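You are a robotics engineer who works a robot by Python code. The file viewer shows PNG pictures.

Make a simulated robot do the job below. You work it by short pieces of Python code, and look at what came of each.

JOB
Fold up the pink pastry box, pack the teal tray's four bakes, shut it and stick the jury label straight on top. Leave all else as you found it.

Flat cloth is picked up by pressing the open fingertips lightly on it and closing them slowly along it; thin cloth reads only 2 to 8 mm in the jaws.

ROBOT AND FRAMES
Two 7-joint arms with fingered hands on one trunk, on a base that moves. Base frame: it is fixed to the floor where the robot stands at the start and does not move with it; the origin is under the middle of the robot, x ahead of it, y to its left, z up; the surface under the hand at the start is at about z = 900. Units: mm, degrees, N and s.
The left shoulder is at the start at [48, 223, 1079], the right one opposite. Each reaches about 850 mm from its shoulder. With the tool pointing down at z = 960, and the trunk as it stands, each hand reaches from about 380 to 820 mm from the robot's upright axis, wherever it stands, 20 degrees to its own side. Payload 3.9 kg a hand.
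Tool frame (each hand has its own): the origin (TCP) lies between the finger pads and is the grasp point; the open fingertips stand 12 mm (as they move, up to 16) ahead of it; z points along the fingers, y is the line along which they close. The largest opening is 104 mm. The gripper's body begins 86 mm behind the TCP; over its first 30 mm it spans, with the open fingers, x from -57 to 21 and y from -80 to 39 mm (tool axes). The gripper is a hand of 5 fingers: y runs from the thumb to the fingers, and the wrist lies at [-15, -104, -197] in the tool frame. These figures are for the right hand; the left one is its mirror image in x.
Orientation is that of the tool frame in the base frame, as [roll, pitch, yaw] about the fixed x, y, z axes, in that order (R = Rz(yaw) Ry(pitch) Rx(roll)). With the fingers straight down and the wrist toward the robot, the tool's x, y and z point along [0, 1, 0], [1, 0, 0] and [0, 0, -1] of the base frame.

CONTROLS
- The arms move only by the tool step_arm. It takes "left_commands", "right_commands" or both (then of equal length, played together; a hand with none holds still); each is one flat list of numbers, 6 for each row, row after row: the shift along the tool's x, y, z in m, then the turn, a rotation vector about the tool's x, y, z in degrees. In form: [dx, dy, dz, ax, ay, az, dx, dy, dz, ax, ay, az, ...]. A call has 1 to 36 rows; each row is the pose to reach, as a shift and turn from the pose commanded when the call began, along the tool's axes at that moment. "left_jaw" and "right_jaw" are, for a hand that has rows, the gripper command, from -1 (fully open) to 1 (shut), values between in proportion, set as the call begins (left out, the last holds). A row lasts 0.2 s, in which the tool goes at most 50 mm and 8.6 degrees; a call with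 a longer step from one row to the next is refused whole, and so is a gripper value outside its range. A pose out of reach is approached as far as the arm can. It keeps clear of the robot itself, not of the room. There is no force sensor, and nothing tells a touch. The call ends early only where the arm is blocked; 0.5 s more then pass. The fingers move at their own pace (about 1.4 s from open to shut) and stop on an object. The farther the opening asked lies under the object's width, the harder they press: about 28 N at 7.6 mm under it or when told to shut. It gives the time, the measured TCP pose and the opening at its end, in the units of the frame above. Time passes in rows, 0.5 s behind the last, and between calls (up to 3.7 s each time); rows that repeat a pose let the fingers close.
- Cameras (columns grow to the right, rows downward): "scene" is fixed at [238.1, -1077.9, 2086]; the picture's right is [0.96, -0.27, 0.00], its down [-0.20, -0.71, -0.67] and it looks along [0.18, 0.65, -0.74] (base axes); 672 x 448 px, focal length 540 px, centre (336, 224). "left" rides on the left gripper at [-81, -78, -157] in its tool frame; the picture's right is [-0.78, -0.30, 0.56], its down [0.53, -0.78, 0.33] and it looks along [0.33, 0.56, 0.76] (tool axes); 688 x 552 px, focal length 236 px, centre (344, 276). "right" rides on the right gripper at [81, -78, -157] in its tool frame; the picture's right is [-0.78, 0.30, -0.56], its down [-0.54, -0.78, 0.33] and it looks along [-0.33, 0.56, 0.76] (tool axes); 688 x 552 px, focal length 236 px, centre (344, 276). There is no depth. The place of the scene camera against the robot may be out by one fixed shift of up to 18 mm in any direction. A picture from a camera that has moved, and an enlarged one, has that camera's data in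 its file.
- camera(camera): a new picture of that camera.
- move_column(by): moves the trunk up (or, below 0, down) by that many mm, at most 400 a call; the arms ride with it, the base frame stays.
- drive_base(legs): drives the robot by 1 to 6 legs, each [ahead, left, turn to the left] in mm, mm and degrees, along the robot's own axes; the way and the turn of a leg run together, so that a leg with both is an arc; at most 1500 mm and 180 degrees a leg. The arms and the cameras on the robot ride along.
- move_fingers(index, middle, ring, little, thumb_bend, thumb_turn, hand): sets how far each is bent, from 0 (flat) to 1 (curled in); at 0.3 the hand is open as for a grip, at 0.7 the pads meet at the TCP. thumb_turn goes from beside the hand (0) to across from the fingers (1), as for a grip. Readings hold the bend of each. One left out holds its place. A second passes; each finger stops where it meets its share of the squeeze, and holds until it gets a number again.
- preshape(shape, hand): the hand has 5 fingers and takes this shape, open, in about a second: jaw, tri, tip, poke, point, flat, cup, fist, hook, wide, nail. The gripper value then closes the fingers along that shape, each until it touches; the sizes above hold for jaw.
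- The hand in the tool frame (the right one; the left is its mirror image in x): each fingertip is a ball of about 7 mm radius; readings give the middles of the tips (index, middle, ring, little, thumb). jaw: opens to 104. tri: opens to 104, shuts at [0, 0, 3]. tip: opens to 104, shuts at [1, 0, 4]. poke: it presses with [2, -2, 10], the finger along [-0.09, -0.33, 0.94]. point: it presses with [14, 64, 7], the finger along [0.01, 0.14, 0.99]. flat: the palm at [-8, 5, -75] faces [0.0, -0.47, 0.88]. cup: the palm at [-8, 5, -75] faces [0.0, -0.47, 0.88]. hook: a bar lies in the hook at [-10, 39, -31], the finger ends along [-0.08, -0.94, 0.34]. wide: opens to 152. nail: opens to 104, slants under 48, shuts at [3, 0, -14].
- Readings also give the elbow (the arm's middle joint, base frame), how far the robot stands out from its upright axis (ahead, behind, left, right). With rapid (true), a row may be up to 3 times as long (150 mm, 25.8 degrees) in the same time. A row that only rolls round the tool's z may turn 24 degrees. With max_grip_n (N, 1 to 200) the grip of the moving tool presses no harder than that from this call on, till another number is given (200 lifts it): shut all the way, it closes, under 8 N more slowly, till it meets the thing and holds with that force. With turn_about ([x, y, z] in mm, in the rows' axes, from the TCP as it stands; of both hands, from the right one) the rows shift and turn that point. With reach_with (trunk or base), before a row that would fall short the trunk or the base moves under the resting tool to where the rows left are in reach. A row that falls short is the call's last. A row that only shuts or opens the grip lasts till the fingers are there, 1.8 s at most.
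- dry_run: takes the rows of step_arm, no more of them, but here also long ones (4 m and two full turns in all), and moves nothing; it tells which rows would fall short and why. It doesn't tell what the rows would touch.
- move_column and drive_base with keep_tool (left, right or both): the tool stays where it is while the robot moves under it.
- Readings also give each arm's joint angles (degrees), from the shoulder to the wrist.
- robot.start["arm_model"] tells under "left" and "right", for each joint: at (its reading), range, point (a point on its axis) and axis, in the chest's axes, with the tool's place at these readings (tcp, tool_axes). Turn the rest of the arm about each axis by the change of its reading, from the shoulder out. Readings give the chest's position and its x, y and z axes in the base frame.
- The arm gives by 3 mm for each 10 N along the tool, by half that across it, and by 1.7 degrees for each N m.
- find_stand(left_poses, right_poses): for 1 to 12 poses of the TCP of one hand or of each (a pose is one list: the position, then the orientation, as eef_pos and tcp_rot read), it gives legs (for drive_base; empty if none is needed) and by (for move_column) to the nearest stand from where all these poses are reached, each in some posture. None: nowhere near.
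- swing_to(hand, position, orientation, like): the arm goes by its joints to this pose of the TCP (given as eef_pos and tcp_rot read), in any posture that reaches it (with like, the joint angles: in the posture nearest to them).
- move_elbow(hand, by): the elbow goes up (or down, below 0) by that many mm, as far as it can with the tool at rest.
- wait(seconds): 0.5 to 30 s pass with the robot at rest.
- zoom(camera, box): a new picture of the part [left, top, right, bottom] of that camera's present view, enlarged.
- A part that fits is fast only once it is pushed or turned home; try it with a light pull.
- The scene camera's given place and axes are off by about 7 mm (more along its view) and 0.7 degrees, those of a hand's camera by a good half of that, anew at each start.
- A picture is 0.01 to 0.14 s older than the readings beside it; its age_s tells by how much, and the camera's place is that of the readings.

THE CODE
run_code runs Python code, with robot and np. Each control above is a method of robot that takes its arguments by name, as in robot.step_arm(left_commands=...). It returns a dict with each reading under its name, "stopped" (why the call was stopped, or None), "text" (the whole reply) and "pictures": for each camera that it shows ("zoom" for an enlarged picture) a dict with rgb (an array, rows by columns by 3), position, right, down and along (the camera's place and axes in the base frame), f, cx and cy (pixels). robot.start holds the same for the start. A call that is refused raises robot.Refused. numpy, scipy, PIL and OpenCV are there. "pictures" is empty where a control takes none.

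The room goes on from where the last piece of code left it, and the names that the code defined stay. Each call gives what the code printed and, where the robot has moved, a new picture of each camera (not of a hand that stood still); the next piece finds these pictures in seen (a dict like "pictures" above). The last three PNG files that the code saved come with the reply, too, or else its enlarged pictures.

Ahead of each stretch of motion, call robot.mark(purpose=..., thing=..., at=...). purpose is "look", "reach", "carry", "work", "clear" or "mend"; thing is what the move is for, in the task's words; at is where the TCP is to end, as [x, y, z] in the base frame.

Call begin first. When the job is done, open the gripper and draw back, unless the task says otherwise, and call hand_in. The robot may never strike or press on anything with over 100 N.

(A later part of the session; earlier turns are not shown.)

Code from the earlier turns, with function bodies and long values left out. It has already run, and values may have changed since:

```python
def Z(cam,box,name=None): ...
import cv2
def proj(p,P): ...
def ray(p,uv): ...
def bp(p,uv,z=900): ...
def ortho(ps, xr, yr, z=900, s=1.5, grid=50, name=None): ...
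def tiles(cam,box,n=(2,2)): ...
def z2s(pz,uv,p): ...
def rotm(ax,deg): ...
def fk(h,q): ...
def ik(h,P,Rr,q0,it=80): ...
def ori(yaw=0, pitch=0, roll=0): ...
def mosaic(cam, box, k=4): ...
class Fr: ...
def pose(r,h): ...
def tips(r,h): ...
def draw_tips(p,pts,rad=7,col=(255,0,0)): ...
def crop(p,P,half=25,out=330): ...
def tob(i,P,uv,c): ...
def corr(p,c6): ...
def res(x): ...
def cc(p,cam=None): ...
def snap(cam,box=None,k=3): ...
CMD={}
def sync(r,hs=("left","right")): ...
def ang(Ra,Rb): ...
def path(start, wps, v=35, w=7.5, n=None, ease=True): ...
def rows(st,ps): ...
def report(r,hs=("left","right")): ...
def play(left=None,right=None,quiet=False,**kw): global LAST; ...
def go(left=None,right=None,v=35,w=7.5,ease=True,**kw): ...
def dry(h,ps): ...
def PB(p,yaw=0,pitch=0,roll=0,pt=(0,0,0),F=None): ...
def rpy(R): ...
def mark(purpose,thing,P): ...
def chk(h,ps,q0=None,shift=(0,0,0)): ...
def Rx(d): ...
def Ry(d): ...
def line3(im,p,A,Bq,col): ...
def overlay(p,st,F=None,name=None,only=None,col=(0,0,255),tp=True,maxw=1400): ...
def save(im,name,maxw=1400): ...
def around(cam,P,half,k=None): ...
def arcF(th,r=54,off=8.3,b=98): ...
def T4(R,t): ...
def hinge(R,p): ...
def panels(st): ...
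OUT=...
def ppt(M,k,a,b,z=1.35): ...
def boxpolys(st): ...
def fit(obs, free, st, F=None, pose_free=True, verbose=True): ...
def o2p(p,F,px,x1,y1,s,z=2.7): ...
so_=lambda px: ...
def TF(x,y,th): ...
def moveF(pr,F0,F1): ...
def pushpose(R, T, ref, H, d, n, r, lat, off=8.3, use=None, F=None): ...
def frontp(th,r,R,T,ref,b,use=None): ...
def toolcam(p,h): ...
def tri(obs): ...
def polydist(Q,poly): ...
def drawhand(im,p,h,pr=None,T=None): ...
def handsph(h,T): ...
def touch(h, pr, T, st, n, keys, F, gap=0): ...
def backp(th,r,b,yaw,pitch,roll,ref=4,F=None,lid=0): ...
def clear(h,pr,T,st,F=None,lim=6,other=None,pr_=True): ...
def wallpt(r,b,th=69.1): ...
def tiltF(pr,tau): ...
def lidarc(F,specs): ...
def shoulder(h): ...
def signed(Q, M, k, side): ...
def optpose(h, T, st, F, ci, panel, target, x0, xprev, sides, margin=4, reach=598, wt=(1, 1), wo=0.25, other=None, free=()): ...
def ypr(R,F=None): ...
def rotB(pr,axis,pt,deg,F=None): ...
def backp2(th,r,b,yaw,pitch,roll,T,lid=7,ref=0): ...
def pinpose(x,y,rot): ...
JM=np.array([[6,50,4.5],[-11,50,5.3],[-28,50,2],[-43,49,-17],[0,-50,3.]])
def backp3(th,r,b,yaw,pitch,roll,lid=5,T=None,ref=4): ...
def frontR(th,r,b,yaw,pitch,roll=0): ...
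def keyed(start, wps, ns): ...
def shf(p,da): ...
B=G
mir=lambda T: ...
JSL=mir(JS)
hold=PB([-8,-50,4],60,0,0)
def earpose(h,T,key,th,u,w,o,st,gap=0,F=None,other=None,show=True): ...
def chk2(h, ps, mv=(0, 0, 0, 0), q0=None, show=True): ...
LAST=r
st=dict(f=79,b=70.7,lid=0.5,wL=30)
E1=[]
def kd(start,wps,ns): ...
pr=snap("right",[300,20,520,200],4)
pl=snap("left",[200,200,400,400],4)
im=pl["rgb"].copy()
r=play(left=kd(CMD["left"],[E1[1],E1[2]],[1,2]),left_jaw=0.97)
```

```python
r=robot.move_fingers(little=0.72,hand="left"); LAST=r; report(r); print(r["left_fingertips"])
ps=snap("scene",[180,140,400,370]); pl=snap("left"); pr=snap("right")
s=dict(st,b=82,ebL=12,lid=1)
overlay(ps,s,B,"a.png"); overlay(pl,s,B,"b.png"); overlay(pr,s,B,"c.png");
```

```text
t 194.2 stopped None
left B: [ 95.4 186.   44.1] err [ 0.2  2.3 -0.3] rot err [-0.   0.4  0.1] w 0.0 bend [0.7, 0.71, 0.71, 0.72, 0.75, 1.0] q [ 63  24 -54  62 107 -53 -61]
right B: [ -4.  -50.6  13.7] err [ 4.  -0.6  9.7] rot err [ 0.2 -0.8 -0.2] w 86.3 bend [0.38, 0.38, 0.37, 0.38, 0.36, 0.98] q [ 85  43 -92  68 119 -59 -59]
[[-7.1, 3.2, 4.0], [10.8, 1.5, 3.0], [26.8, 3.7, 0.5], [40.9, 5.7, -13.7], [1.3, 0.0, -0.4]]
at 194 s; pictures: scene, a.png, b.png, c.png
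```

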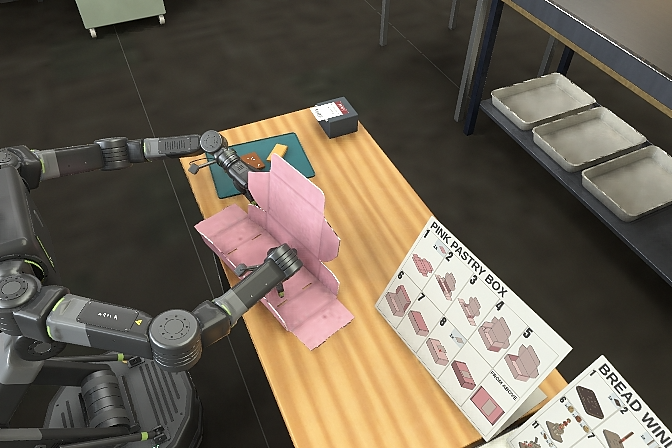

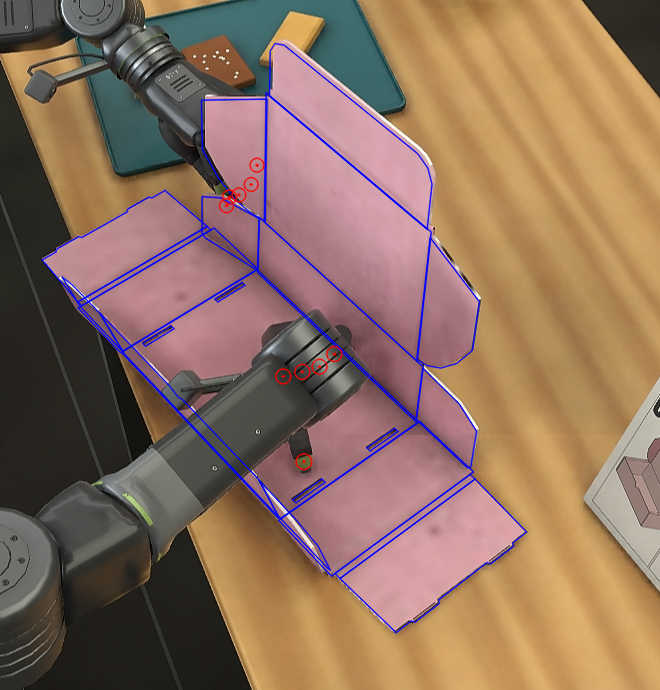

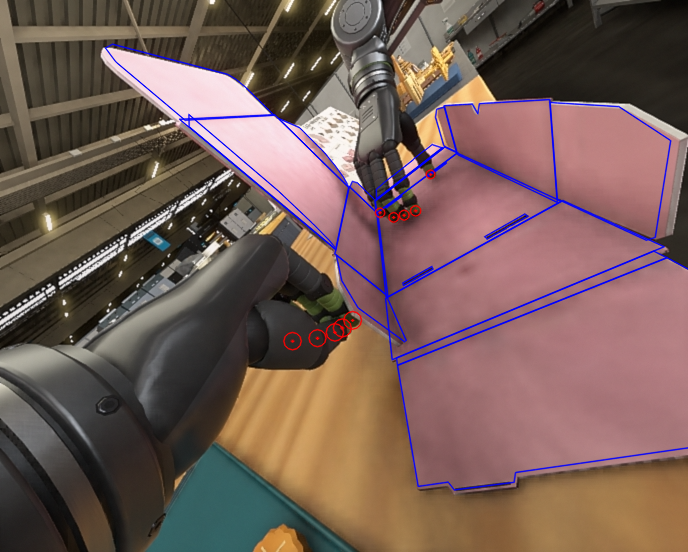

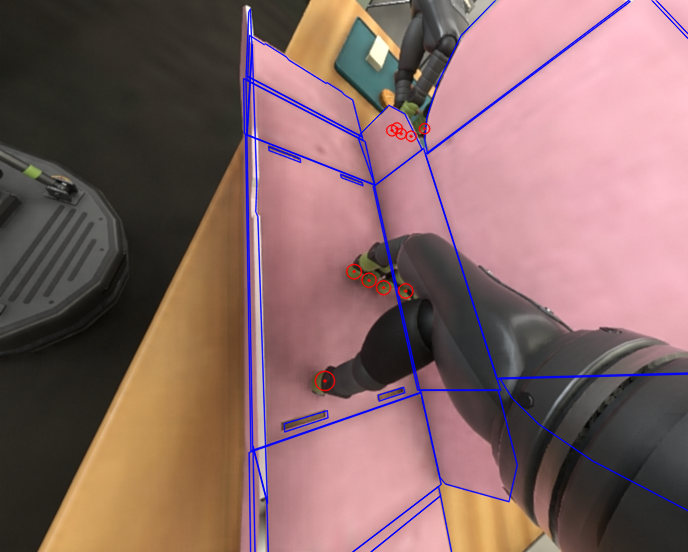

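```python
JSL=np.array(r["left_fingertips"])
def contact(h,pr,T,s,key,F=None):
    F=F or B; N,C,rr=handsph(h,T); M=panels(s)[key]; q=(F.l(C@pr[1].T+pr[0])-M[:3,3])@M[:3,:3]; d=polydist(q,OUT[key])-rr; i=d.argmin()
    return str(N[i]),round(abs(q[i,0])-79),round(abs(q[i,1])-120.3)
E1=[]
for th,bb,u,w,o in [(30,82,34,58,(-90,36,0)),(50,80,28,58,(-88,40,2)),(70,76,24,58,(-82,44,4)),(90,71,22,58,(-72,46,4)),(110,67,22,58,(-62,46,3)),(122,64,22,58,(-57,46,2)),(133,62,22,58,(-53,46,0))]:
    s=dict(st,b=bb); p=earpose("left",JSL,"ebL",th,u,w,o,s,other=(hold,JM)); E1.append(p); print("      ",contact("left",p,JSL,dict(s,ebL=th),"ebL"))
print(chk2("left",E1,show=False))
```

```text
ebL 30 tcp [ 73. 181.  37.]   index2/ebL- 0
       ('index2', 64, 62)
ebL 50 tcp [ 53. 173.  34.]   index2/ebL- 0
       ('index2', 40, 62)
ebL 70 tcp [ 38. 157.  36.]   index2/ebL- 0
       ('index2', 36, 66)
ebL 90 tcp [ 31. 136.  41.]   index3/ebL- -0
       ('index3', 19, 63)
ebL 110 tcp [ 33. 114.  45.]   index3/ebL- -0
       ('index3', 20, 64)
ebL 122 tcp [ 38. 101.  46.]   index3/ebL- 0
       ('index3', 20, 64)
ebL 133 tcp [44. 90. 45.]   index3/ebL- -0
       ('index3', 20, 65)
[38, 38, 38, 40, 41, 39, 37]
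at 194 s; pictures: none, as the robot has not moved
```

```python
E1=[earpose("left",JSL,"ebL",th,u,w,o,dict(st,b=bb),other=(hold,JM)) for th,bb,u,w,o in [(30,82,34,57,(-90,36,0)),(50,80,28,56,(-88,40,2)),(70,76,24,55,(-82,44,4)),(90,71,23,54,(-72,46,4)),(110,67,23,54,(-62,46,3)),(122,64,23,54,(-57,46,2)),(133,62,23,54,(-53,46,0))]]
r=play(left=kd(CMD["left"],E1,[2,1,2,2,2,1,2]))
ps=snap("scene",[180,140,400,370]); pl=snap("left"); pr=snap("right")
s=dict(st,b=62,ebL=133,lid=0)
overlay(ps,s,B,"a.png"); overlay(pl,s,B,"b.png"); overlay(pr,s,B,"c.png");
```

```text
ebL 30 tcp [ 74. 180.  36.]   index2/ebL- 0
ebL 50 tcp [ 54. 171.  34.]   index2/ebL- 0
ebL 70 tcp [ 41. 156.  36.]   index2/ebL- 0
ebL 90 tcp [ 35. 136.  41.]   index3/ebL- -0
ebL 110 tcp [ 37. 116.  44.]   index3/ebL- 0
ebL 122 tcp [ 41. 103.  45.]   index3/ebL- -0
ebL 133 tcp [47. 93. 44.]   index3/ebL- -0
t 197.4 stopped None
left B: [45.6 94.  44.4] err [-1.5  1.   0. ] rot err [0.2 0.1 0.1] w 0.0 bend [0.7, 0.71, 0.71, 0.72, 0.75, 1.0] q [ 34   8 -37  91  28 -28  -1]
right B: [ -4.3 -50.6  13.5] err [ 3.7 -0.6  9.5] rot err [ 0.3 -0.9 -0.2] w 83.9 bend [0.37, 0.38, 0.37, 0.38, 0.38, 0.98] q [ 85  43 -92  68 119 -59 -59]
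at 197 s; pictures: scene, left, a.png, b.png, c.png
```

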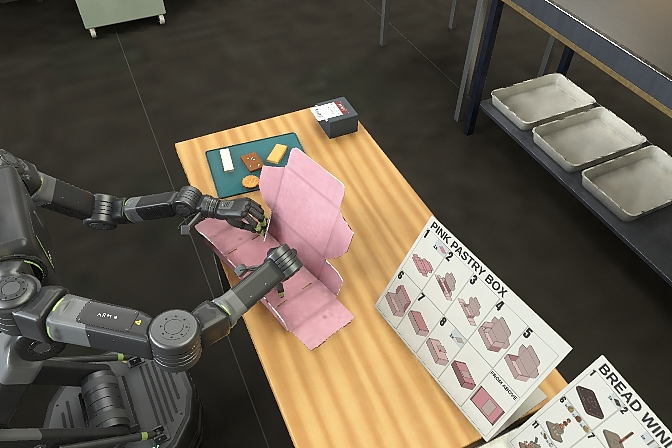

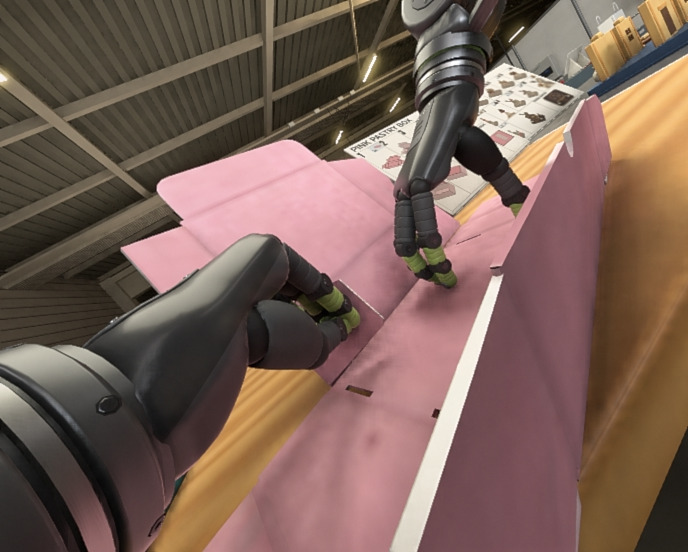

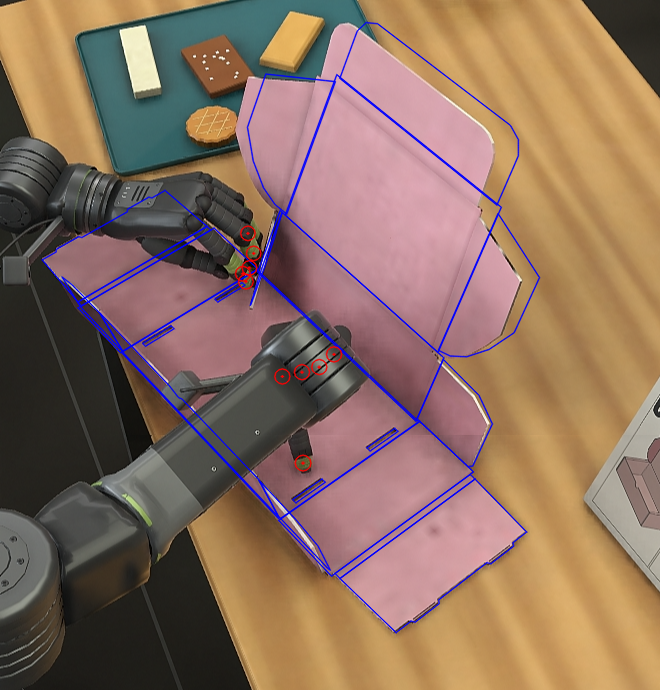

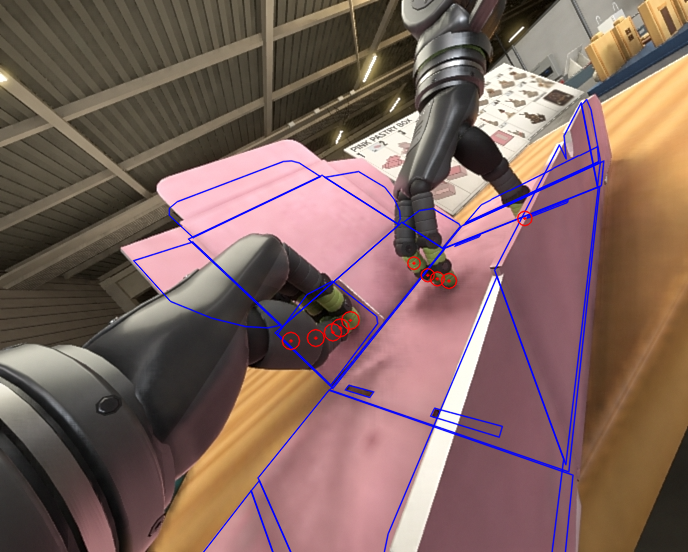

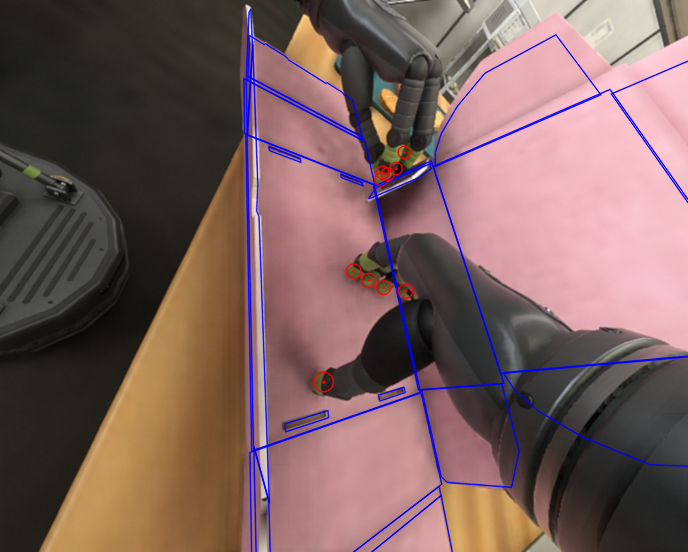

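```python
print(set(handsph("left",JSL)[0].tolist()))
s1=dict(st,b=70,ebL=75)
E2=[]
for th,ff,u,w,o in [(-10,79,34,52,(-72,14,-8)),(8,84,34,52,(-72,16,-8)),(28,88,33,52,(-72,20,-8)),(50,87,32,52,(-72,26,-6)),(72,83,30,52,(-74,32,-4)),(95,78,29,52,(-78,36,-4)),(115,75,29,52,(-82,36,-6)),(134,73,29,52,(-84,34,-8))]:
    s=dict(s1,f=ff); p=earpose("left",JSL,"efL",th,u,w,o,s,other=(hold,JM)); E2.append(p); print("      ",contact("left",p,JSL,dict(s,efL=th),"efL"))
print(chk2("left",E2,show=False))
T1=[PB([33,122,66],-60,38,0),PB([-5,152,100],-66,26,-2),PB([-95,165,104],-72,16,-6),PB([-152,163,72],-72,14,-8),E2[0]]
pT=kd(CMD["left"],T1,[2,2,3,2,2])
for p in pT: print(B.l(p[0]).round(),end=""); clear("left",p,JSL,s1,lim=12,other=(hold,JM))
print(chk2("left",pT,show=False))
```

```text
{'index3', 'middle2', 'little2', 'palm', 'index1', 'ring1', 'little1', 'thumb2', 'middle1', 'ring3', 'ring2', 'little3', 'thumb3', 'thumb1', 'cam', 'index2', 'middle3', 'wrist'}
efL -10 tcp [-162.  159.   20.]   little1/efL- -1
       ('little1', 73, 50)
efL 8 tcp [-135.  180.   30.]   little1/efL- 0
       ('little1', 69, 65)
efL 28 tcp [-94. 187.  34.]   little2/efL- 0
       ('little2', 53, 81)
efL 50 tcp [-60. 176.  34.]   ring2/efL- 0
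       ('ring2', 55, 78)
efL 72 tcp [-39. 152.  37.]   index2/efL- -0
       ('index2', 44, 47)
efL 95 tcp [-33. 132.  41.]   index2/efL- -0; little3/ebL- 6
       ('index2', 44, 51)
efL 115 tcp [-34. 113.  43.]   index3/efL- -0
       ('index3', 30, 49)
efL 134 tcp [-40.  96.  43.]   index3/efL- 0
       ('index3', 30, 51)
[24, 25, 31, 36, 43, 48, 44, 41]
[ 43. 108.  54.]   thumb2/ebL+ -6; little1/wL+ 11
[ 33. 122.  66.]   ring3/ebL+ -8
[ 17. 137.  86.]   middle3/ebL+ -2
[ -5. 152. 100.]   
[-32. 160. 102.]   
[-64. 163. 104.]   
[-95. 165. 104.]   
[-129.  165.   93.]   
[-152.  163.   72.]   
[-159.  161.   49.]   little2/efL- 11
[-162.  159.   20.]   little1/efL- 7
[40, 46, 45, 42, 38, 34, 31, 25, 22, 22, 24]
at 197 s; pictures: none, as the robot has not moved
```

```python
E2=[]
for th,ff,u,w,o in [(-10,79,42,48,(-70,14,0)),(8,86,40,46,(-70,16,0)),(28,90,37,38,(-70,20,0)),(50,89,34,41,(-70,26,0)),(72,84,31,53,(-72,32,-2)),(95,78,29,54,(-76,36,-4)),(115,75,29,55,(-80,36,-6)),(134,74,29,55,(-82,34,-8))]:
    s=dict(s1,f=ff); p=earpose("left",JSL,"efL",th,u,w,o,s,other=(hold,JM)); E2.append(p); print("      ",contact("left",p,JSL,dict(s,efL=th),"efL"))
T1=[PB([33,124,62],-60,38,0),PB([-5,154,100],-66,26,-2),PB([-95,166,104],-70,16,0),PB([-152,162,74],-70,14,0),E2[0]]
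pT=kd(CMD["left"],T1+E2[1:],[2,2,3,2,2, 2,2,2,2,2,2,2])
print(chk2("left",pT,show=False))
mark("work","fold the front left ear in",E2[-1][0])
r=play(left=pT)
ps=snap("scene",[180,140,400,370]); pl=snap("left"); pr=snap("right")
s=dict(s1,f=74,efL=134,lid=0)
overlay(ps,s,B,"a.png"); overlay(pl,s,B,"b.png"); overlay(pr,s,B,"c.png");
```

```text
efL -10 tcp [-153.  157.   30.]   little2/efL- 0
       ('little2', 73, 43)
efL 8 tcp [-127.  173.   38.]   little2/efL- 0
       ('little2', 64, 59)
efL 28 tcp [-97. 173.  38.]   little2/efL- 0
       ('little2', 65, 65)
efL 50 tcp [-66. 168.  36.]   ring2/efL- 0
       ('ring2', 61, 64)
efL 72 tcp [-37. 153.  37.]   index2/efL- 0
       ('index2', 45, 48)
efL 95 tcp [-31. 132.  41.]   index2/efL- 0; little3/ebL- 5
       ('index2', 44, 53)
efL 115 tcp [-32. 112.  44.]   index3/efL- 0
       ('index3', 30, 52)
efL 134 tcp [-38.  94.  43.]   index3/efL- 0
       ('index3', 30, 54)
[41, 46, 45, 42, 37, 31, 27, 21, 19, 20, 21, 21, 23, 24, 27, 29, 32, 37, 41, 44, 47, 48, 45, 43, 42]
t 202.9 stopped None
left B: [-37.4 101.   46.8] err [0.2 6.7 3.4] rot err [-0.3 -0.8  1.5] w 0.0 bend [0.7, 0.71, 0.71, 0.73, 0.75, 1.0] q [ 48  21 -50  91  80 -41 -25]
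right B: [ -2.6 -51.8  18.3] err [ 5.4 -1.8 14.3] rot err [ 1.  -2.1 -1.1] w 84.3 bend [0.37, 0.38, 0.37, 0.38, 0.38, 0.98] q [ 85  44 -91  68 120 -58 -59]
at 203 s; pictures: scene, right, left, a.png, b.png, c.png
```

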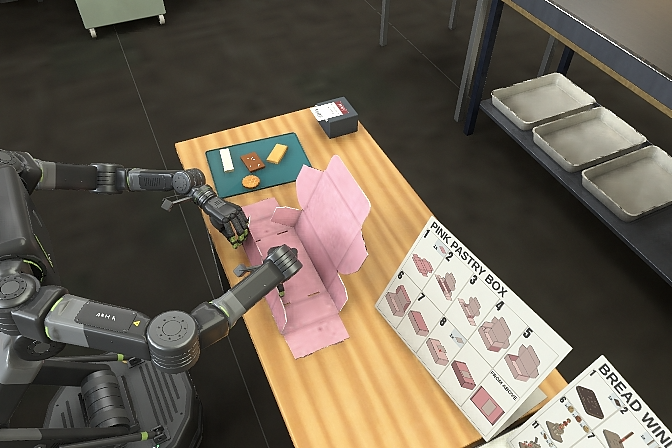

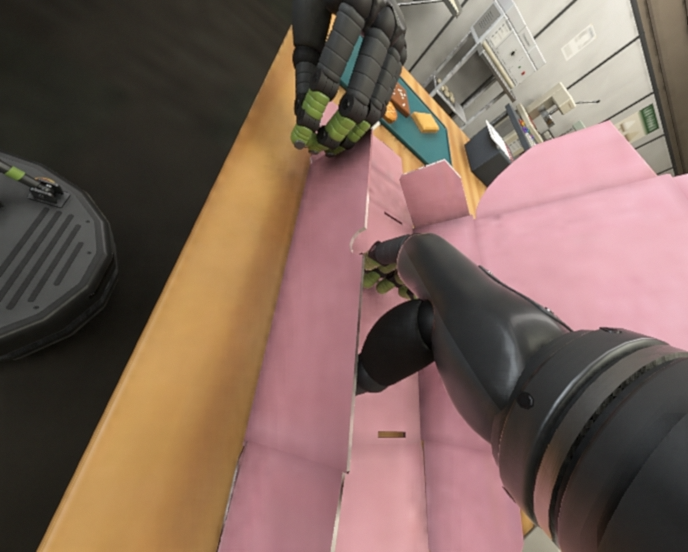

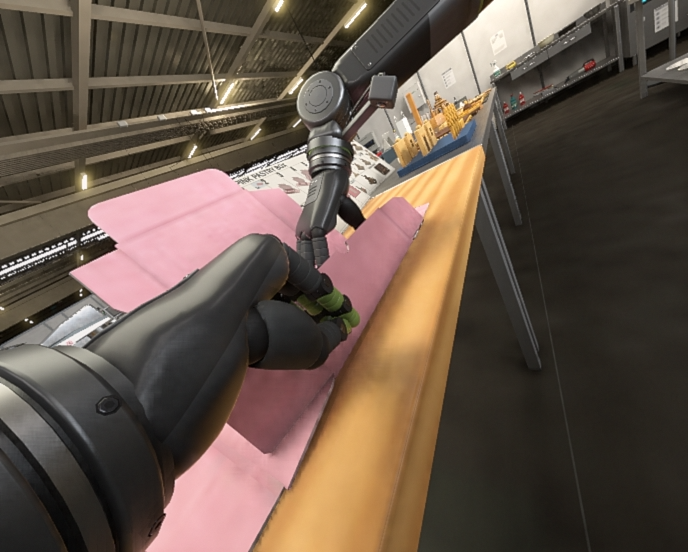

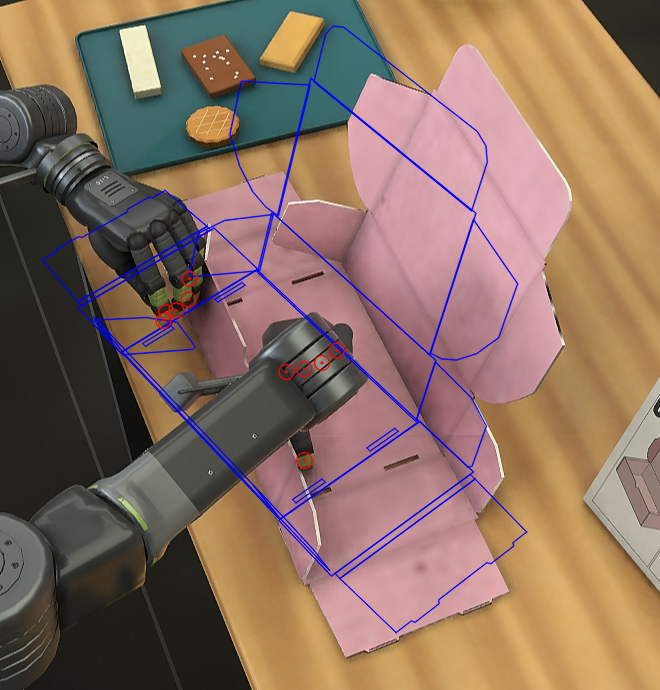

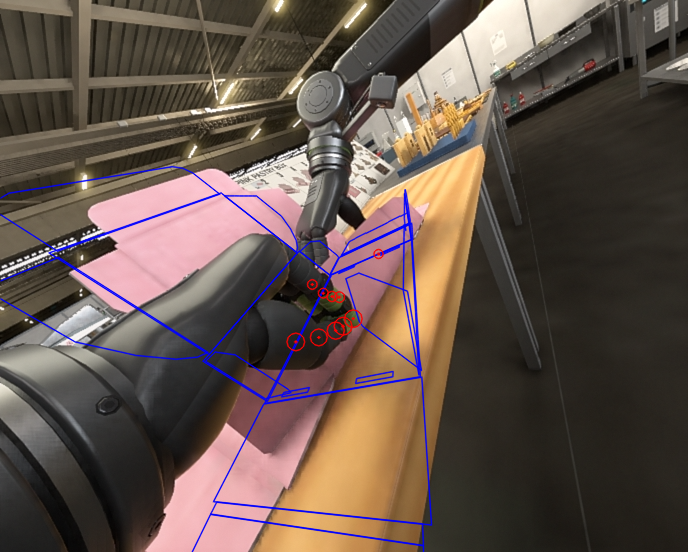

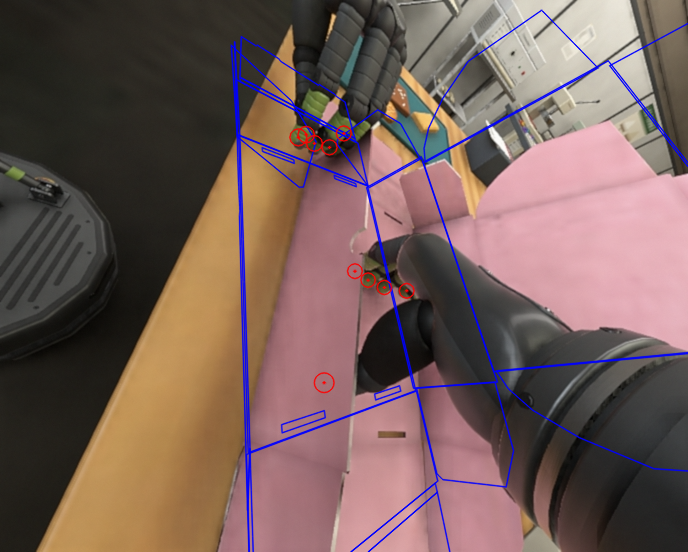

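```python
obs=[(ps,(309,278),"base",41.7,116.7),(ps,(401,462),"base",41.7,-116.7),(ps,(509,592),"iR",73,-273.7),(ps,(346,656),"iR",-73,-273.7),(ps,(281,173),"iL",73,273.7),
(ps,(437,92),"lid",305.7,112),(ps,(545,265),"lid",305.7,-112),(ps,(274,233),"ebL",134,194.6),(ps,(319,557),"efR",-134,-194.6),(pr,(392,434),"base",41.7,-116.7),(pr,(394,218),"base",41.7,116.7),(pr,(362,245),"f",-142,0),(pr,(348,472),"f",-151.7,-120.6),(pr,(371,128),"f",-151.7,120.6)]
s,G=fit(obs,["f","b","lid","ebL","tilt","roll","dz"],dict(s1,f=110),Fr(330,-160,4))
s["efL"]=15
ps2=snap("scene",[190,170,330,310],5); pr2=snap("right",[270,40,490,260],4)
overlay(ps2,s,G,"a.png"); overlay(pl,s,G,"b.png"); overlay(pr2,s,G,"c.png");
print(G.l(tips(LAST,"left")).round(),G.l(tips(LAST,"right")).round())
```

```text
pose [ 344.  -169.2] 9.11 {'f': 108.4, 'b': 78.1, 'lid': -21.2, 'ebL': 82.3, 'tilt': -0.0, 'roll': 0.9, 'dz': 4.5} res [ -1.6   2.6  -0.1   1.2  -0.2   1.7   0.    2.9   0.9  -7.1  -1.1   2.4   0.6   0.5   0.8  -0.3   2.4 -10.8   2.2   1.9  -1.8   1.8  -6.9  -1.1   0.8   1.   -0.3   0.5]
[[-106.   93.   46.]
 [ -91.  103.   44.]
 [ -77.  110.   44.]
 [ -70.  125.   55.]
 [-101.  102.   47.]] [[-17.  14.  15.]
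 [ -1.  10.  16.]
 [ 15.   6.  21.]
 [ 29.   2.  37.]
 [-37. -84.  14.]]
at 203 s; pictures: a.png, b.png, c.png
```

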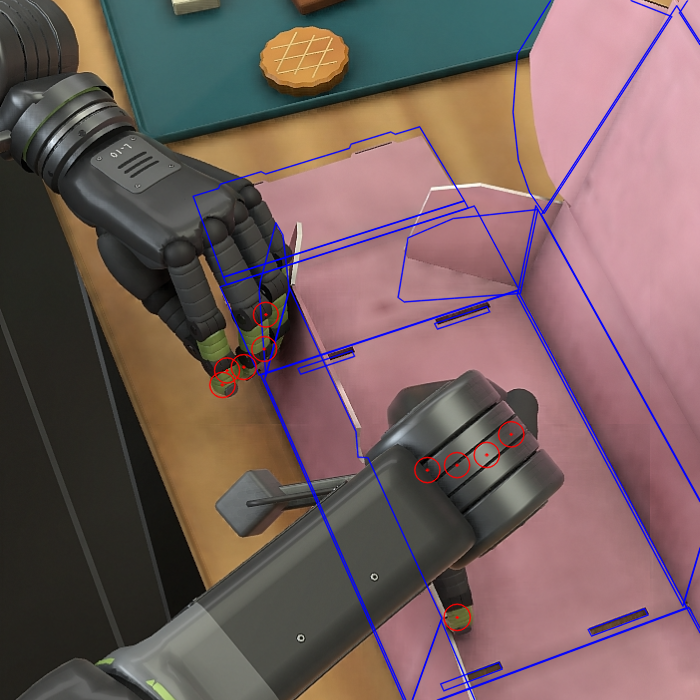

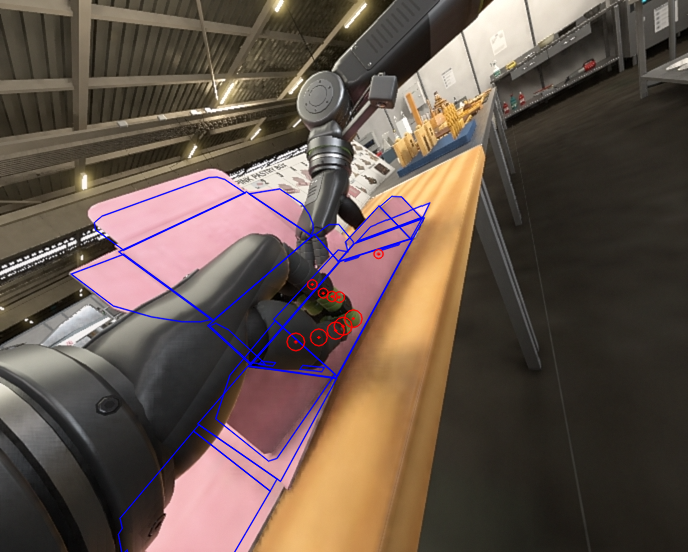

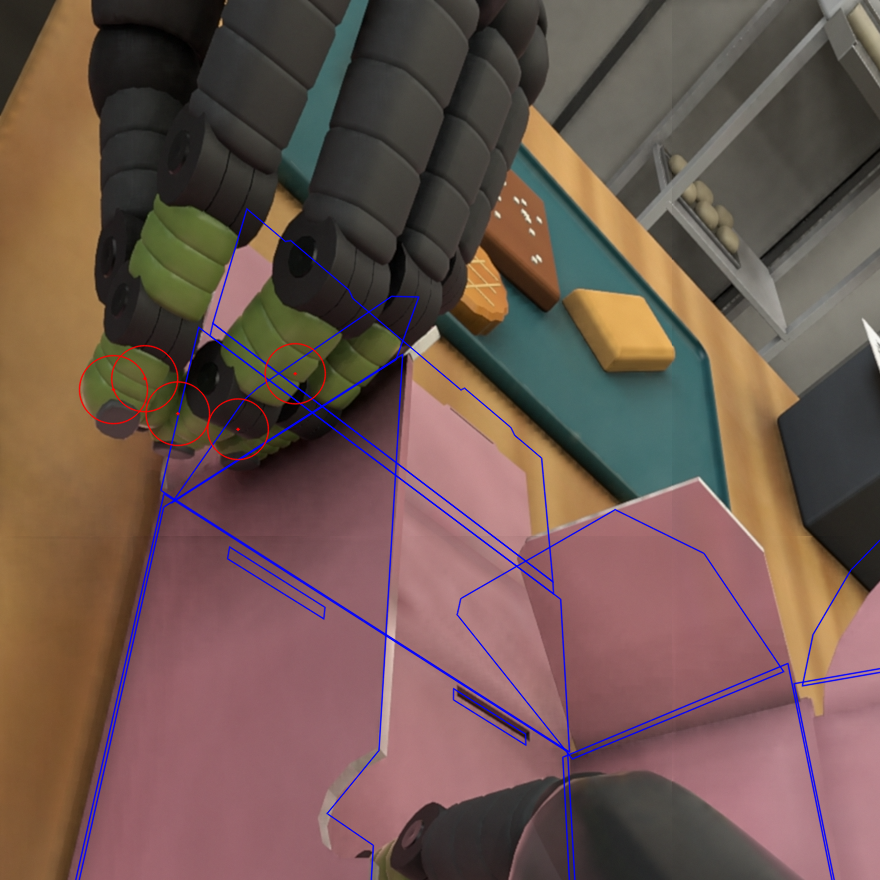

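```python
B=G; BOLD=Fr(305.6,-160.1,26.04)
print(B.l(CMD["left"][0]).round(),ypr(CMD["left"][1]).round())
wp=[PB([-122,112,46],-58,36,-6),PB([-138,138,36],-35,44,-3),PB([-135,152,26],-18,50,0)]
pT=kd(CMD["left"],wp,[2,3,3]); s2=dict(f=79,b=70,ebL=75,wL=30,efL=0)
for p in pT: print(B.l(p[0]).round(),end=""); clear("left",p,JSL,s2,lim=12,other=(CMD["right"],JM))
chk2("left",pT)
```

```text
[-100.   94.   43.] [-65.  34.  -8.]
[-112.  103.   45.]   ring3/f+ -8; ring3/efL+ -1
[-122.  112.   46.]   ring2/efL- -8; ring2/f- -6
[-130.  121.   44.]   little2/efL- -4; ring2/f- 11
[-136.  131.   40.]   little2/efL- 8
[-138.  138.   36.]   
[-137.  144.   33.]   
[-136.  148.   29.]   
[-135.  152.   26.]   
 ok 46 [ 46  23 -50  95  75 -38 -20] elbow [-396.  494.   71.] wrist [-183.  291.  145.]
 ok 44 [ 44  25 -51 100  66 -35 -11] elbow [-409.  508.   67.] wrist [-207.  295.  142.]
 ok 36 [ 38  27 -50 108  46 -33   5] elbow [-435.  513.   49.] wrist [-243.  293.  132.]
 ok 31 [ 29  25 -46 113  26 -34  16] elbow [-466.  501.   22.] wrist [-276.  287.  119.]
 ok 28 [ 22  22 -43 116   9 -35  25] elbow [-495.  483.   -0.] wrist [-301.  275.  104.]
 ok 27 [ 19  20 -44 117  -5 -36  33] elbow [-509.  472.  -10.] wrist [-316.  263.   94.]
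 ok 27 [ 17  18 -45 117 -20 -38  42] elbow [-519.  462.  -16.] wrist [-328.  250.   84.]
 ok 28 [ 16  17 -48 116 -34 -41  52] elbow [-523.  455.  -20.] wrist [-338.  234.   73.]
at 203 s; pictures: none, as the robot has not moved
```

```python
def frontear(h,T,s2,show=True,other=None):
    E=[]; sg=1 if h=="left" else -1; key="efL" if h=="left" else "efR"
    for th,ff,u,w,o in [(-12,79,17,38,(-12,54,0)),(10,81,16,38,(-16,53,0)),(28,82,16,40,(-28,51,0)),(46,82,16,43,(-42,49,0)),(66,81,16,48,(-58,47,0)),(88,79,17,54,(-72,45,-2)),(112,76,18,56,(-80,43,-5)),(134,75,20,56,(-84,40,-8))]:
        s=dict(s2,f=ff); p=earpose(h,T,key,th,u,w,(sg*o[0],o[1],sg*o[2]),s,other=other,show=show); E.append(p)
        if show: print("      ",contact(h,p,T,dict(s,**{key:th}),key))
    return E
E2=frontear("left",JSL,s2,other=(CMD["right"],JM)); chk2("left",E2)
```

```text
efL -12 tcp [-113.  152.   12.]   thumb2/table -1; ring2/efL- -0
       ('ring2', 33, 62)
efL 10 tcp [-90. 160.  16.]   ring2/efL- 0; thumb2/table 3; middle3/sL+ 6
       ('ring2', 32, 66)
efL 28 tcp [-74. 162.  18.]   index3/efL- 0; thumb2/table 6; thumb3/sL+ 6
       ('index3', 16, 33)
efL 46 tcp [-60. 160.  20.]   index2/efL- -0; thumb2/sL+ 6; thumb2/table 9
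       ('index2', 31, 37)
efL 66 tcp [-44. 153.  23.]   index2/efL- 0
       ('index2', 31, 43)
efL 88 tcp [-30. 137.  28.]   index3/efL- -0; ring3/ebL+ 9; wrist/tray 17
       ('index3', 18, 49)
efL 112 tcp [-27. 115.  33.]   index3/efL- -0; little1/ebL+ 1
       ('index3', 19, 53)
efL 134 tcp [-34.  94.  34.]   index3/efL- -0; palm/ebL+ 8
       ('index3', 22, 55)
 ok 31 [ 11   8 -42 108 -49 -34  56] elbow [-548.  404.  -36.] wrist [-326.  213.   43.]
 ok 38 [ 21  16 -48 106 -41 -36  62] elbow [-501.  451.  -14.] wrist [-298.  236.   51.]
 ok 41 [ 30  24 -51 103 -23 -25  58] elbow [-466.  497.   20.] wrist [-261.  278.   61.]
 ok 49 [ 44  31 -63  95  -3  -9  54] elbow [-421.  536.   77.] wrist [-212.  317.   71.]
 ok 55 [ 64  32 -83  80   1  14  64] elbow [-366.  540.  151.] wrist [-145.  344.   81.]
 ok 46 [ 68  23 -82  60 -17  38  83] elbow [-335.  494.  161.] wrist [-79. 346.  93.]
 ok 36 [ 69  13 -77  45 -26  53  90] elbow [-315.  444.  164.] wrist [-43. 326. 104.]
 ok 31 [ 71   8 -76  38 -31  59  95] elbow [-306.  412.  173.] wrist [-29. 302. 115.]
at 203 s; pictures: none, as the robot has not moved
```

```python
def scan(th,ff,yaws,pits,rolls,us,ws):
    o=[]
    s=dict(s2,f=ff,efL=th)
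    for yw in yaws:
        for pt in pits:
            for rl in rolls:
                for u in us:
                    for w in ws:
                        p=earpose("left",JSL,"efL",th,u,w,(yw,pt,rl),s,show=False); c=contact("left",p,JSL,s,"efL")
                        cl=[x for x in clear("left",p,JSL,s,lim=5,pr_=False) if not x[2].startswith("efL")]
                        if cl or c[2]>69: continue
                        o.append((round(c[1]/c[2],2),yw,pt,rl,u,w,c))
    o.sort(key=lambda x:x[0]+0.006*x[2]); 
    for x in o[:6]: print(th,x)
scan(10,83,[-15,-30,-45],[36,42,48],[-8,0,8],[17,24],[34,40])
scan(32,84,[-35,-48,-60],[34,40,46],[-8,0,8],[17,24],[34,40])
scan(55,84,[-55,-68,-80],[30,36,42],[-8,0,8],[17,24],[38,46])
```

```text
10 (0.42, -15, 42, -8, 17, 40, ('ring2', 29, 69))
10 (0.42, -15, 48, -8, 17, 40, ('ring2', 29, 69))
10 (0.42, -30, 48, -8, 17, 40, ('ring2', 28, 67))
10 (0.46, -15, 42, -8, 17, 34, ('ring2', 29, 63))
10 (0.49, -15, 42, 0, 17, 40, ('ring2', 33, 67))
10 (0.49, -30, 42, 0, 17, 40, ('ring2', 32, 65))
32 (0.4, -48, 40, -8, 17, 40, ('ring2', 27, 68))
32 (0.44, -35, 40, -8, 17, 34, ('ring2', 28, 64))
32 (0.44, -48, 40, -8, 17, 34, ('ring2', 27, 62))
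32 (0.41, -48, 46, -8, 17, 40, ('ring2', 28, 68))
32 (0.42, -60, 46, -8, 17, 40, ('ring2', 27, 65))
32 (0.47, -35, 40, 0, 17, 40, ('ring2', 32, 68))
55 (0.4, -68, 42, -8, 17, 38, ('ring2', 27, 67))
55 (0.42, -80, 42, -8, 17, 38, ('ring2', 27, 64))
55 (0.48, -68, 36, 0, 17, 38, ('ring2', 31, 65))
55 (0.5, -80, 36, 8, 17, 46, ('ring2', 34, 68))
55 (0.48, -68, 42, 0, 17, 38, ('ring2', 31, 65))
55 (0.5, -80, 42, 0, 17, 38, ('ring2', 31, 62))
at 203 s; pictures: none, as the robot has not moved
```

```python
def frontear(h,T,s2,show=True,other=None):
    E=[]; sg=1 if h=="left" else -1; key="efL" if h=="left" else "efR"
    for th,ff,u,w,o in [(-12,79,18,38,(-30,42,-7)),(10,83,17,37,(-32,42,-7)),(32,84,17,37,(-48,40,-7)),(55,84,18,39,(-66,38,-6)),(75,81,21,50,(-74,36,-4)),(95,78,26,54,(-78,35,-4)),(115,75,28,55,(-80,35,-6)),(134,74,28,55,(-82,34,-8))]:
        s=dict(s2,f=ff); p=earpose(h,T,key,th,u,w,(sg*o[0],o[1],sg*o[2]),s,other=other,show=show); E.append(p)
        if show: print("      ",contact(h,p,T,dict(s,**{key:th}),key))
    return E
E2=frontear("left",JSL,s2,other=(CMD["right"],JM)); 
pT=kd(CMD["left"],[PB([-124,112,45],-56,36,-7),PB([-134,138,30],-36,41,-7)],[2,3]); chk2("left",pT+E2)
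mark("mend","the front left ear",pT[-1][0])
r=play(left=pT)
ps=snap("scene",[180,140,400,370]); pl=snap("left"); pr=snap("right")
overlay(ps,s2,B,"a.png"); overlay(pl,s2,B,"b.png"); overlay(pr,s2,B,"c.png");
```

```text
efL -12 tcp [-129.  149.   10.]   little1/efL- 0; middle3/table 0
       ('little1', 55, 81)
efL 10 tcp [-100.  161.   16.]   ring1/efL- -0; ring3/sL+ 5; middle3/table 6
       ('ring1', 51, 69)
efL 32 tcp [-81. 164.  18.]   ring2/efL- -0; middle3/sL+ 6; middle3/table 9
       ('ring2', 28, 64)
efL 55 tcp [-61. 160.  21.]   ring2/efL- -0; middle3/sL+ 9
       ('ring2', 29, 67)
efL 75 tcp [-39. 149.  29.]   index2/efL- 0
       ('index2', 36, 46)
efL 95 tcp [-30. 132.  38.]   index2/efL- 0; little3/ebL- 2
       ('index2', 41, 53)
efL 115 tcp [-31. 112.  43.]   index3/efL- 0
       ('index3', 29, 52)
efL 134 tcp [-37.  94.  42.]   index3/efL- -0
       ('index3', 29, 54)
 ok 46 [ 46  23 -51  96  73 -38 -17] elbow [-398.  496.   71.] wrist [-188.  290.  144.]
 ok 42 [ 43  26 -51 102  62 -35  -6] elbow [-412.  510.   65.] wrist [-214.  293.  141.]
 ok 37 [ 38  26 -50 107  45 -34   8] elbow [-433.  511.   49.] wrist [-242.  292.  133.]
 ok 32 [ 31  25 -47 112  29 -35  18] elbow [-458.  503.   28.] wrist [-268.  287.  122.]
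 ok 30 [ 26  23 -44 114  15 -36  27] elbow [-482.  491.    9.] wrist [-288.  280.  108.]
 ok 31 [ 21  21 -44 113   2 -35  34] elbow [-503.  481.   -4.] wrist [-299.  275.   84.]
 ok 36 [ 28  25 -46 108   9 -31  35] elbow [-472.  503.   20.] wrist [-265.  293.   90.]
 ok 48 [ 54  36 -72  96  49 -11  18] elbow [-401.  560.  122.] wrist [-200.  334.  100.]
 ok 49 [ 77  31 -98  77  -4  23  85] elbow [-342.  539.  208.] wrist [-121.  356.  110.]
 ok 47 [ 73  24 -86  62 -27  40  98] elbow [-327.  500.  188.] wrist [-73. 347. 126.]
 ok 41 [ 73  18 -80  54 -34  48 100] elbow [-316.  470.  185.] wrist [-50. 331. 139.]
 ok 37 [ 73  14 -79  49 -35  51 102] elbow [-309.  447.  185.] wrist [-41. 312. 143.]
 ok 33 [ 74  10 -79  45 -36  54 104] elbow [-303.  428.  187.] wrist [-35. 293. 144.]
t 204.5 stopped None
left B: [-134.9  138.6   30.9] err [-0.9  0.6  0.9] rot err [-0.2  0.1  0.2] w 0.0 bend [0.7, 0.71, 0.71, 0.72, 0.75, 1.0] q [ 20  18 -37 115  20 -39  15]
right B: [-26.3 -34.2  14.8] err [ 3.3  0.8 10.8] rot err [ 0.6 -1.  -0.4] w 87.7 bend [0.37, 0.37, 0.37, 0.38, 0.36, 0.99] q [ 85  43 -92  68 119 -58 -59]
at 204 s; pictures: scene, right, left, a.png, b.png, c.png
```

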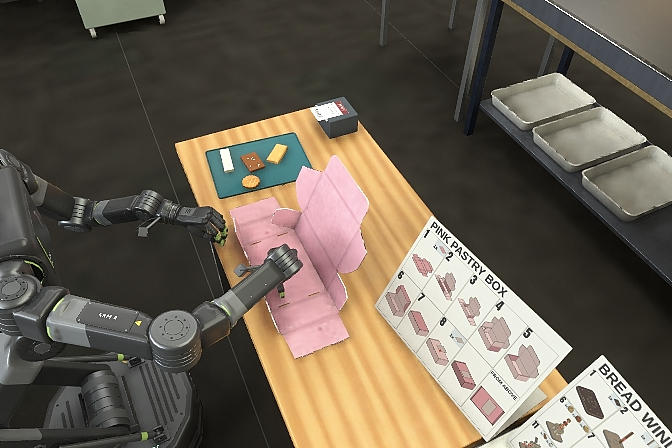

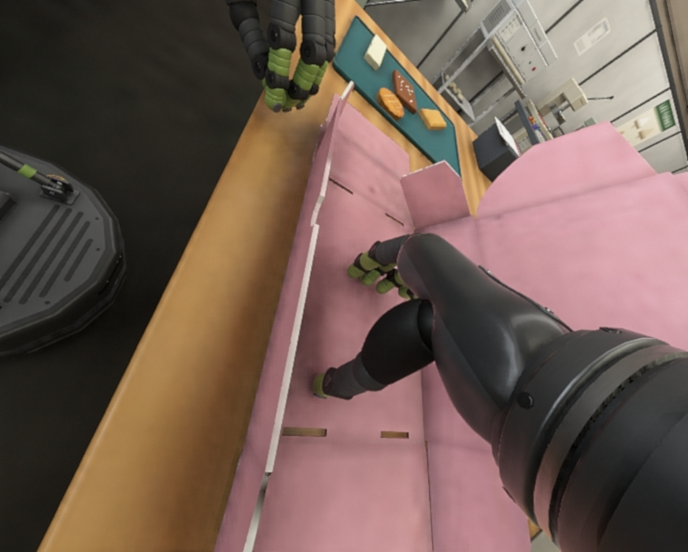

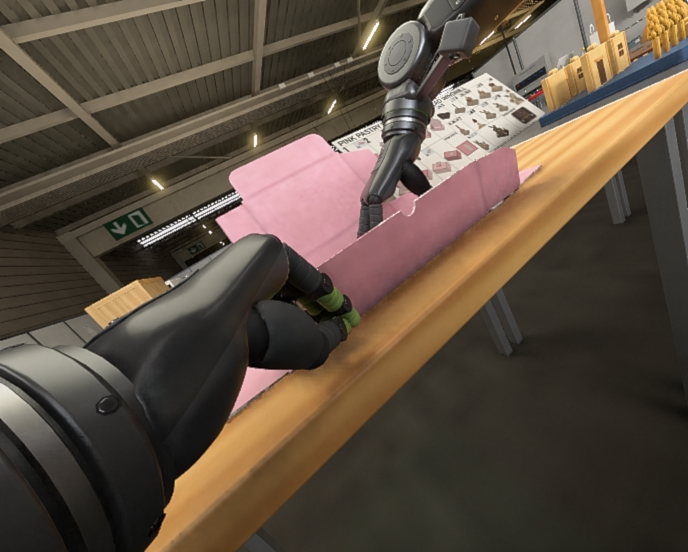

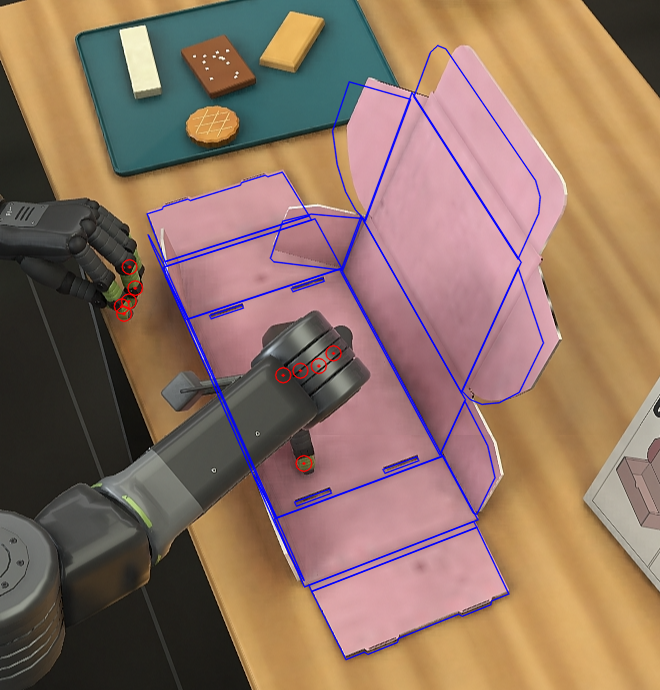

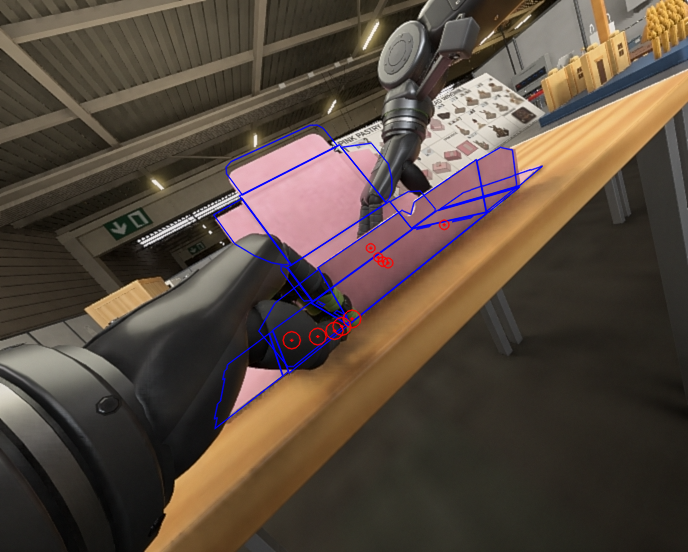

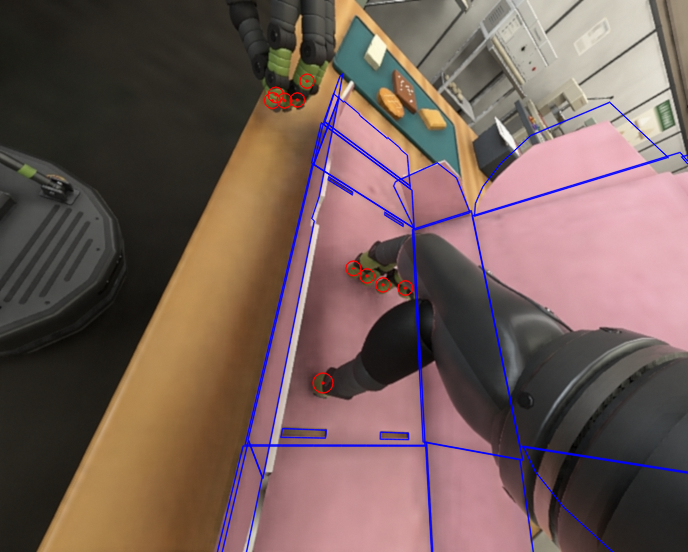

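```python
obs=[(ps,(309,284),"base",41.7,116.7),(ps,(226,309),"base",-41.7,116.7),(ps,(401,464),"base",41.7,-116.7),(ps,(313,496),"base",-41.7,-116.7),(ps,(509,593),"iR",73,-273.7),(ps,(346,657),"iR",-73,-273.7),(ps,(283,171),"iL",73,273.7),
(ps,(433,92),"lid",305.7,112),(ps,(541,263),"lid",305.7,-112),(ps,(290,207),"ebL",134,194.6),(ps,(273,238),"ebL",84,192.6),(ps,(503,472),"ebR",134,-194.6),(pr,(394,435),"base",41.7,-116.7),(pr,(394,219),"base",41.7,116.7),(pr,(304,432),"base",-41.7,-116.7),(pr,(268,473),"f",-151.7,-120.6),(pr,(352,84),"efL",-134,194.6),(pr,(443,162),"ebL",134,194.6)]
st,B=fit(obs,["f","b","lid","ebL","efL"],dict(s2,efL=12),B); s2=dict(st)
def frontear(h,T,s2,show=True,other=None):
    E=[]; sg=1 if h=="left" else -1; key="efL" if h=="left" else "efR"
    for th,ff,u,w,o in [(6,81,20,36,(-33,43,-6)),(20,84,19,36,(-39,42,-6)),(36,85,18,37,(-48,38,-6)),(58,85,19,40,(-62,33,-5)),(76,82,22,50,(-70,30,-4)),(95,79,26,54,(-74,29,-4)),(115,76,30,55,(-78,28,-6)),(134,75,32,55,(-80,27,-8))]:
        s=dict(s2,f=ff); p=earpose(h,T,key,th,u,w,(sg*o[0],o[1],sg*o[2]),s,other=other,show=show); E.append(p)
        if show: print("      ",contact(h,p,T,dict(s,**{key:th}),key))
    return E
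E2=frontear("left",JSL,s2,other=(CMD["right"],JM)); chk2("left",E2)
```

```text
pose [ 344.5 -167.8] 9.08 {'f': 79.6, 'b': 64.3, 'lid': 0.5, 'ebL': 62.0, 'efL': 9.6} res [-0.9 -0.2  0.8  1.5  0.1 -0.3  0.2  0.2 -0.2 -0.4  0.1  0.8 -0.1  0.2 -0.7  1.3  0.6 -1.8  0.2 -3.2  1.7  4.9 -2.2  3.1  1.3 -0.7  0.7 -0.1  1.4 -0.6  0.   0.   0.2
 -0.3  2.6 -3.7]
efL 6 tcp [-107.  159.   17.]   ring1/efL- 0; middle3/table 8; ring3/sL+ 10
       ('ring1', 54, 66)
efL 20 tcp [-91. 162.  19.]   ring2/efL- -0; middle3/sL+ 7; middle3/table 10
       ('ring2', 31, 63)
efL 36 tcp [-76. 163.  20.]   ring2/efL- -0; middle3/sL+ 7
       ('ring2', 30, 65)
efL 58 tcp [-57. 158.  22.]   ring1/efL- 0
       ('ring1', 54, 74)
efL 76 tcp [-38. 150.  29.]   index1/efL- 0
       ('index1', 59, 51)
efL 95 tcp [-30. 134.  37.]   index2/efL- -0
       ('index2', 40, 53)
efL 115 tcp [-31. 113.  44.]   index2/efL- 0
       ('index2', 44, 58)
efL 134 tcp [-38.  94.  46.]   index3/efL- 0
       ('index3', 33, 54)
 ok 35 [ 23  21 -39 109  16 -31  21] elbow [-494.  479.   -1.] wrist [-272.  293.   88.]
 ok 40 [ 33  28 -47 104  29 -25  18] elbow [-457.  515.   35.] wrist [-240.  312.   94.]
 ok 48 [ 50  34 -64  96  59 -18   4] elbow [-406.  547.  103.] wrist [-194.  331.  109.]
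 ok 46 [ 49  23 -47  80  91 -43 -41] elbow [-385.  494.   84.] wrist [-127.  342.  129.]
 ok 37 [ 53  14 -40  67  92 -58 -52] elbow [-356.  451.   95.] wrist [-81. 336. 147.]
 ok 33 [ 57  10 -40  59  93 -62 -57] elbow [-338.  429.  113.] wrist [-59. 320. 158.]
 ok 29 [ 62   6 -42  52  96 -66 -59] elbow [-323.  408.  132.] wrist [-42. 300. 167.]
 ok 27 [ 64   4 -44  49  97 -67 -58] elbow [-316.  394.  141.] wrist [-37. 280. 171.]
at 204 s; pictures: none, as the robot has not moved
```

```python
mark("work","fold the front left ear in",E2[-1][0])
r=play(left=kd(CMD["left"],E2[:4],[2,2,2,2]))
ps=snap("scene",[180,140,400,370]); pl=snap("left"); pr=snap("right")
s=dict(st,f=85,efL=58)
overlay(ps,s,B,"a.png"); overlay(pr,s,B,"c.png");
```

```text
t 206.6 stopped None
left B: [-57.8 159.1  22.6] err [-0.7  1.2  0.3] rot err [-0.3 -0.1 -0.1] w 0.0 bend [0.7, 0.71, 0.71, 0.72, 0.75, 1.0] q [ 55  28 -59  82 100 -35 -42]
right B: [-26.8 -35.4  12.4] err [3.5 1.  8.4] rot err [ 0.9 -0.9 -0.1] w 85.8 bend [0.37, 0.37, 0.37, 0.38, 0.37, 0.98] q [ 85  43 -92  68 120 -58 -59]
at 207 s; pictures: scene, left, a.png, c.png
```

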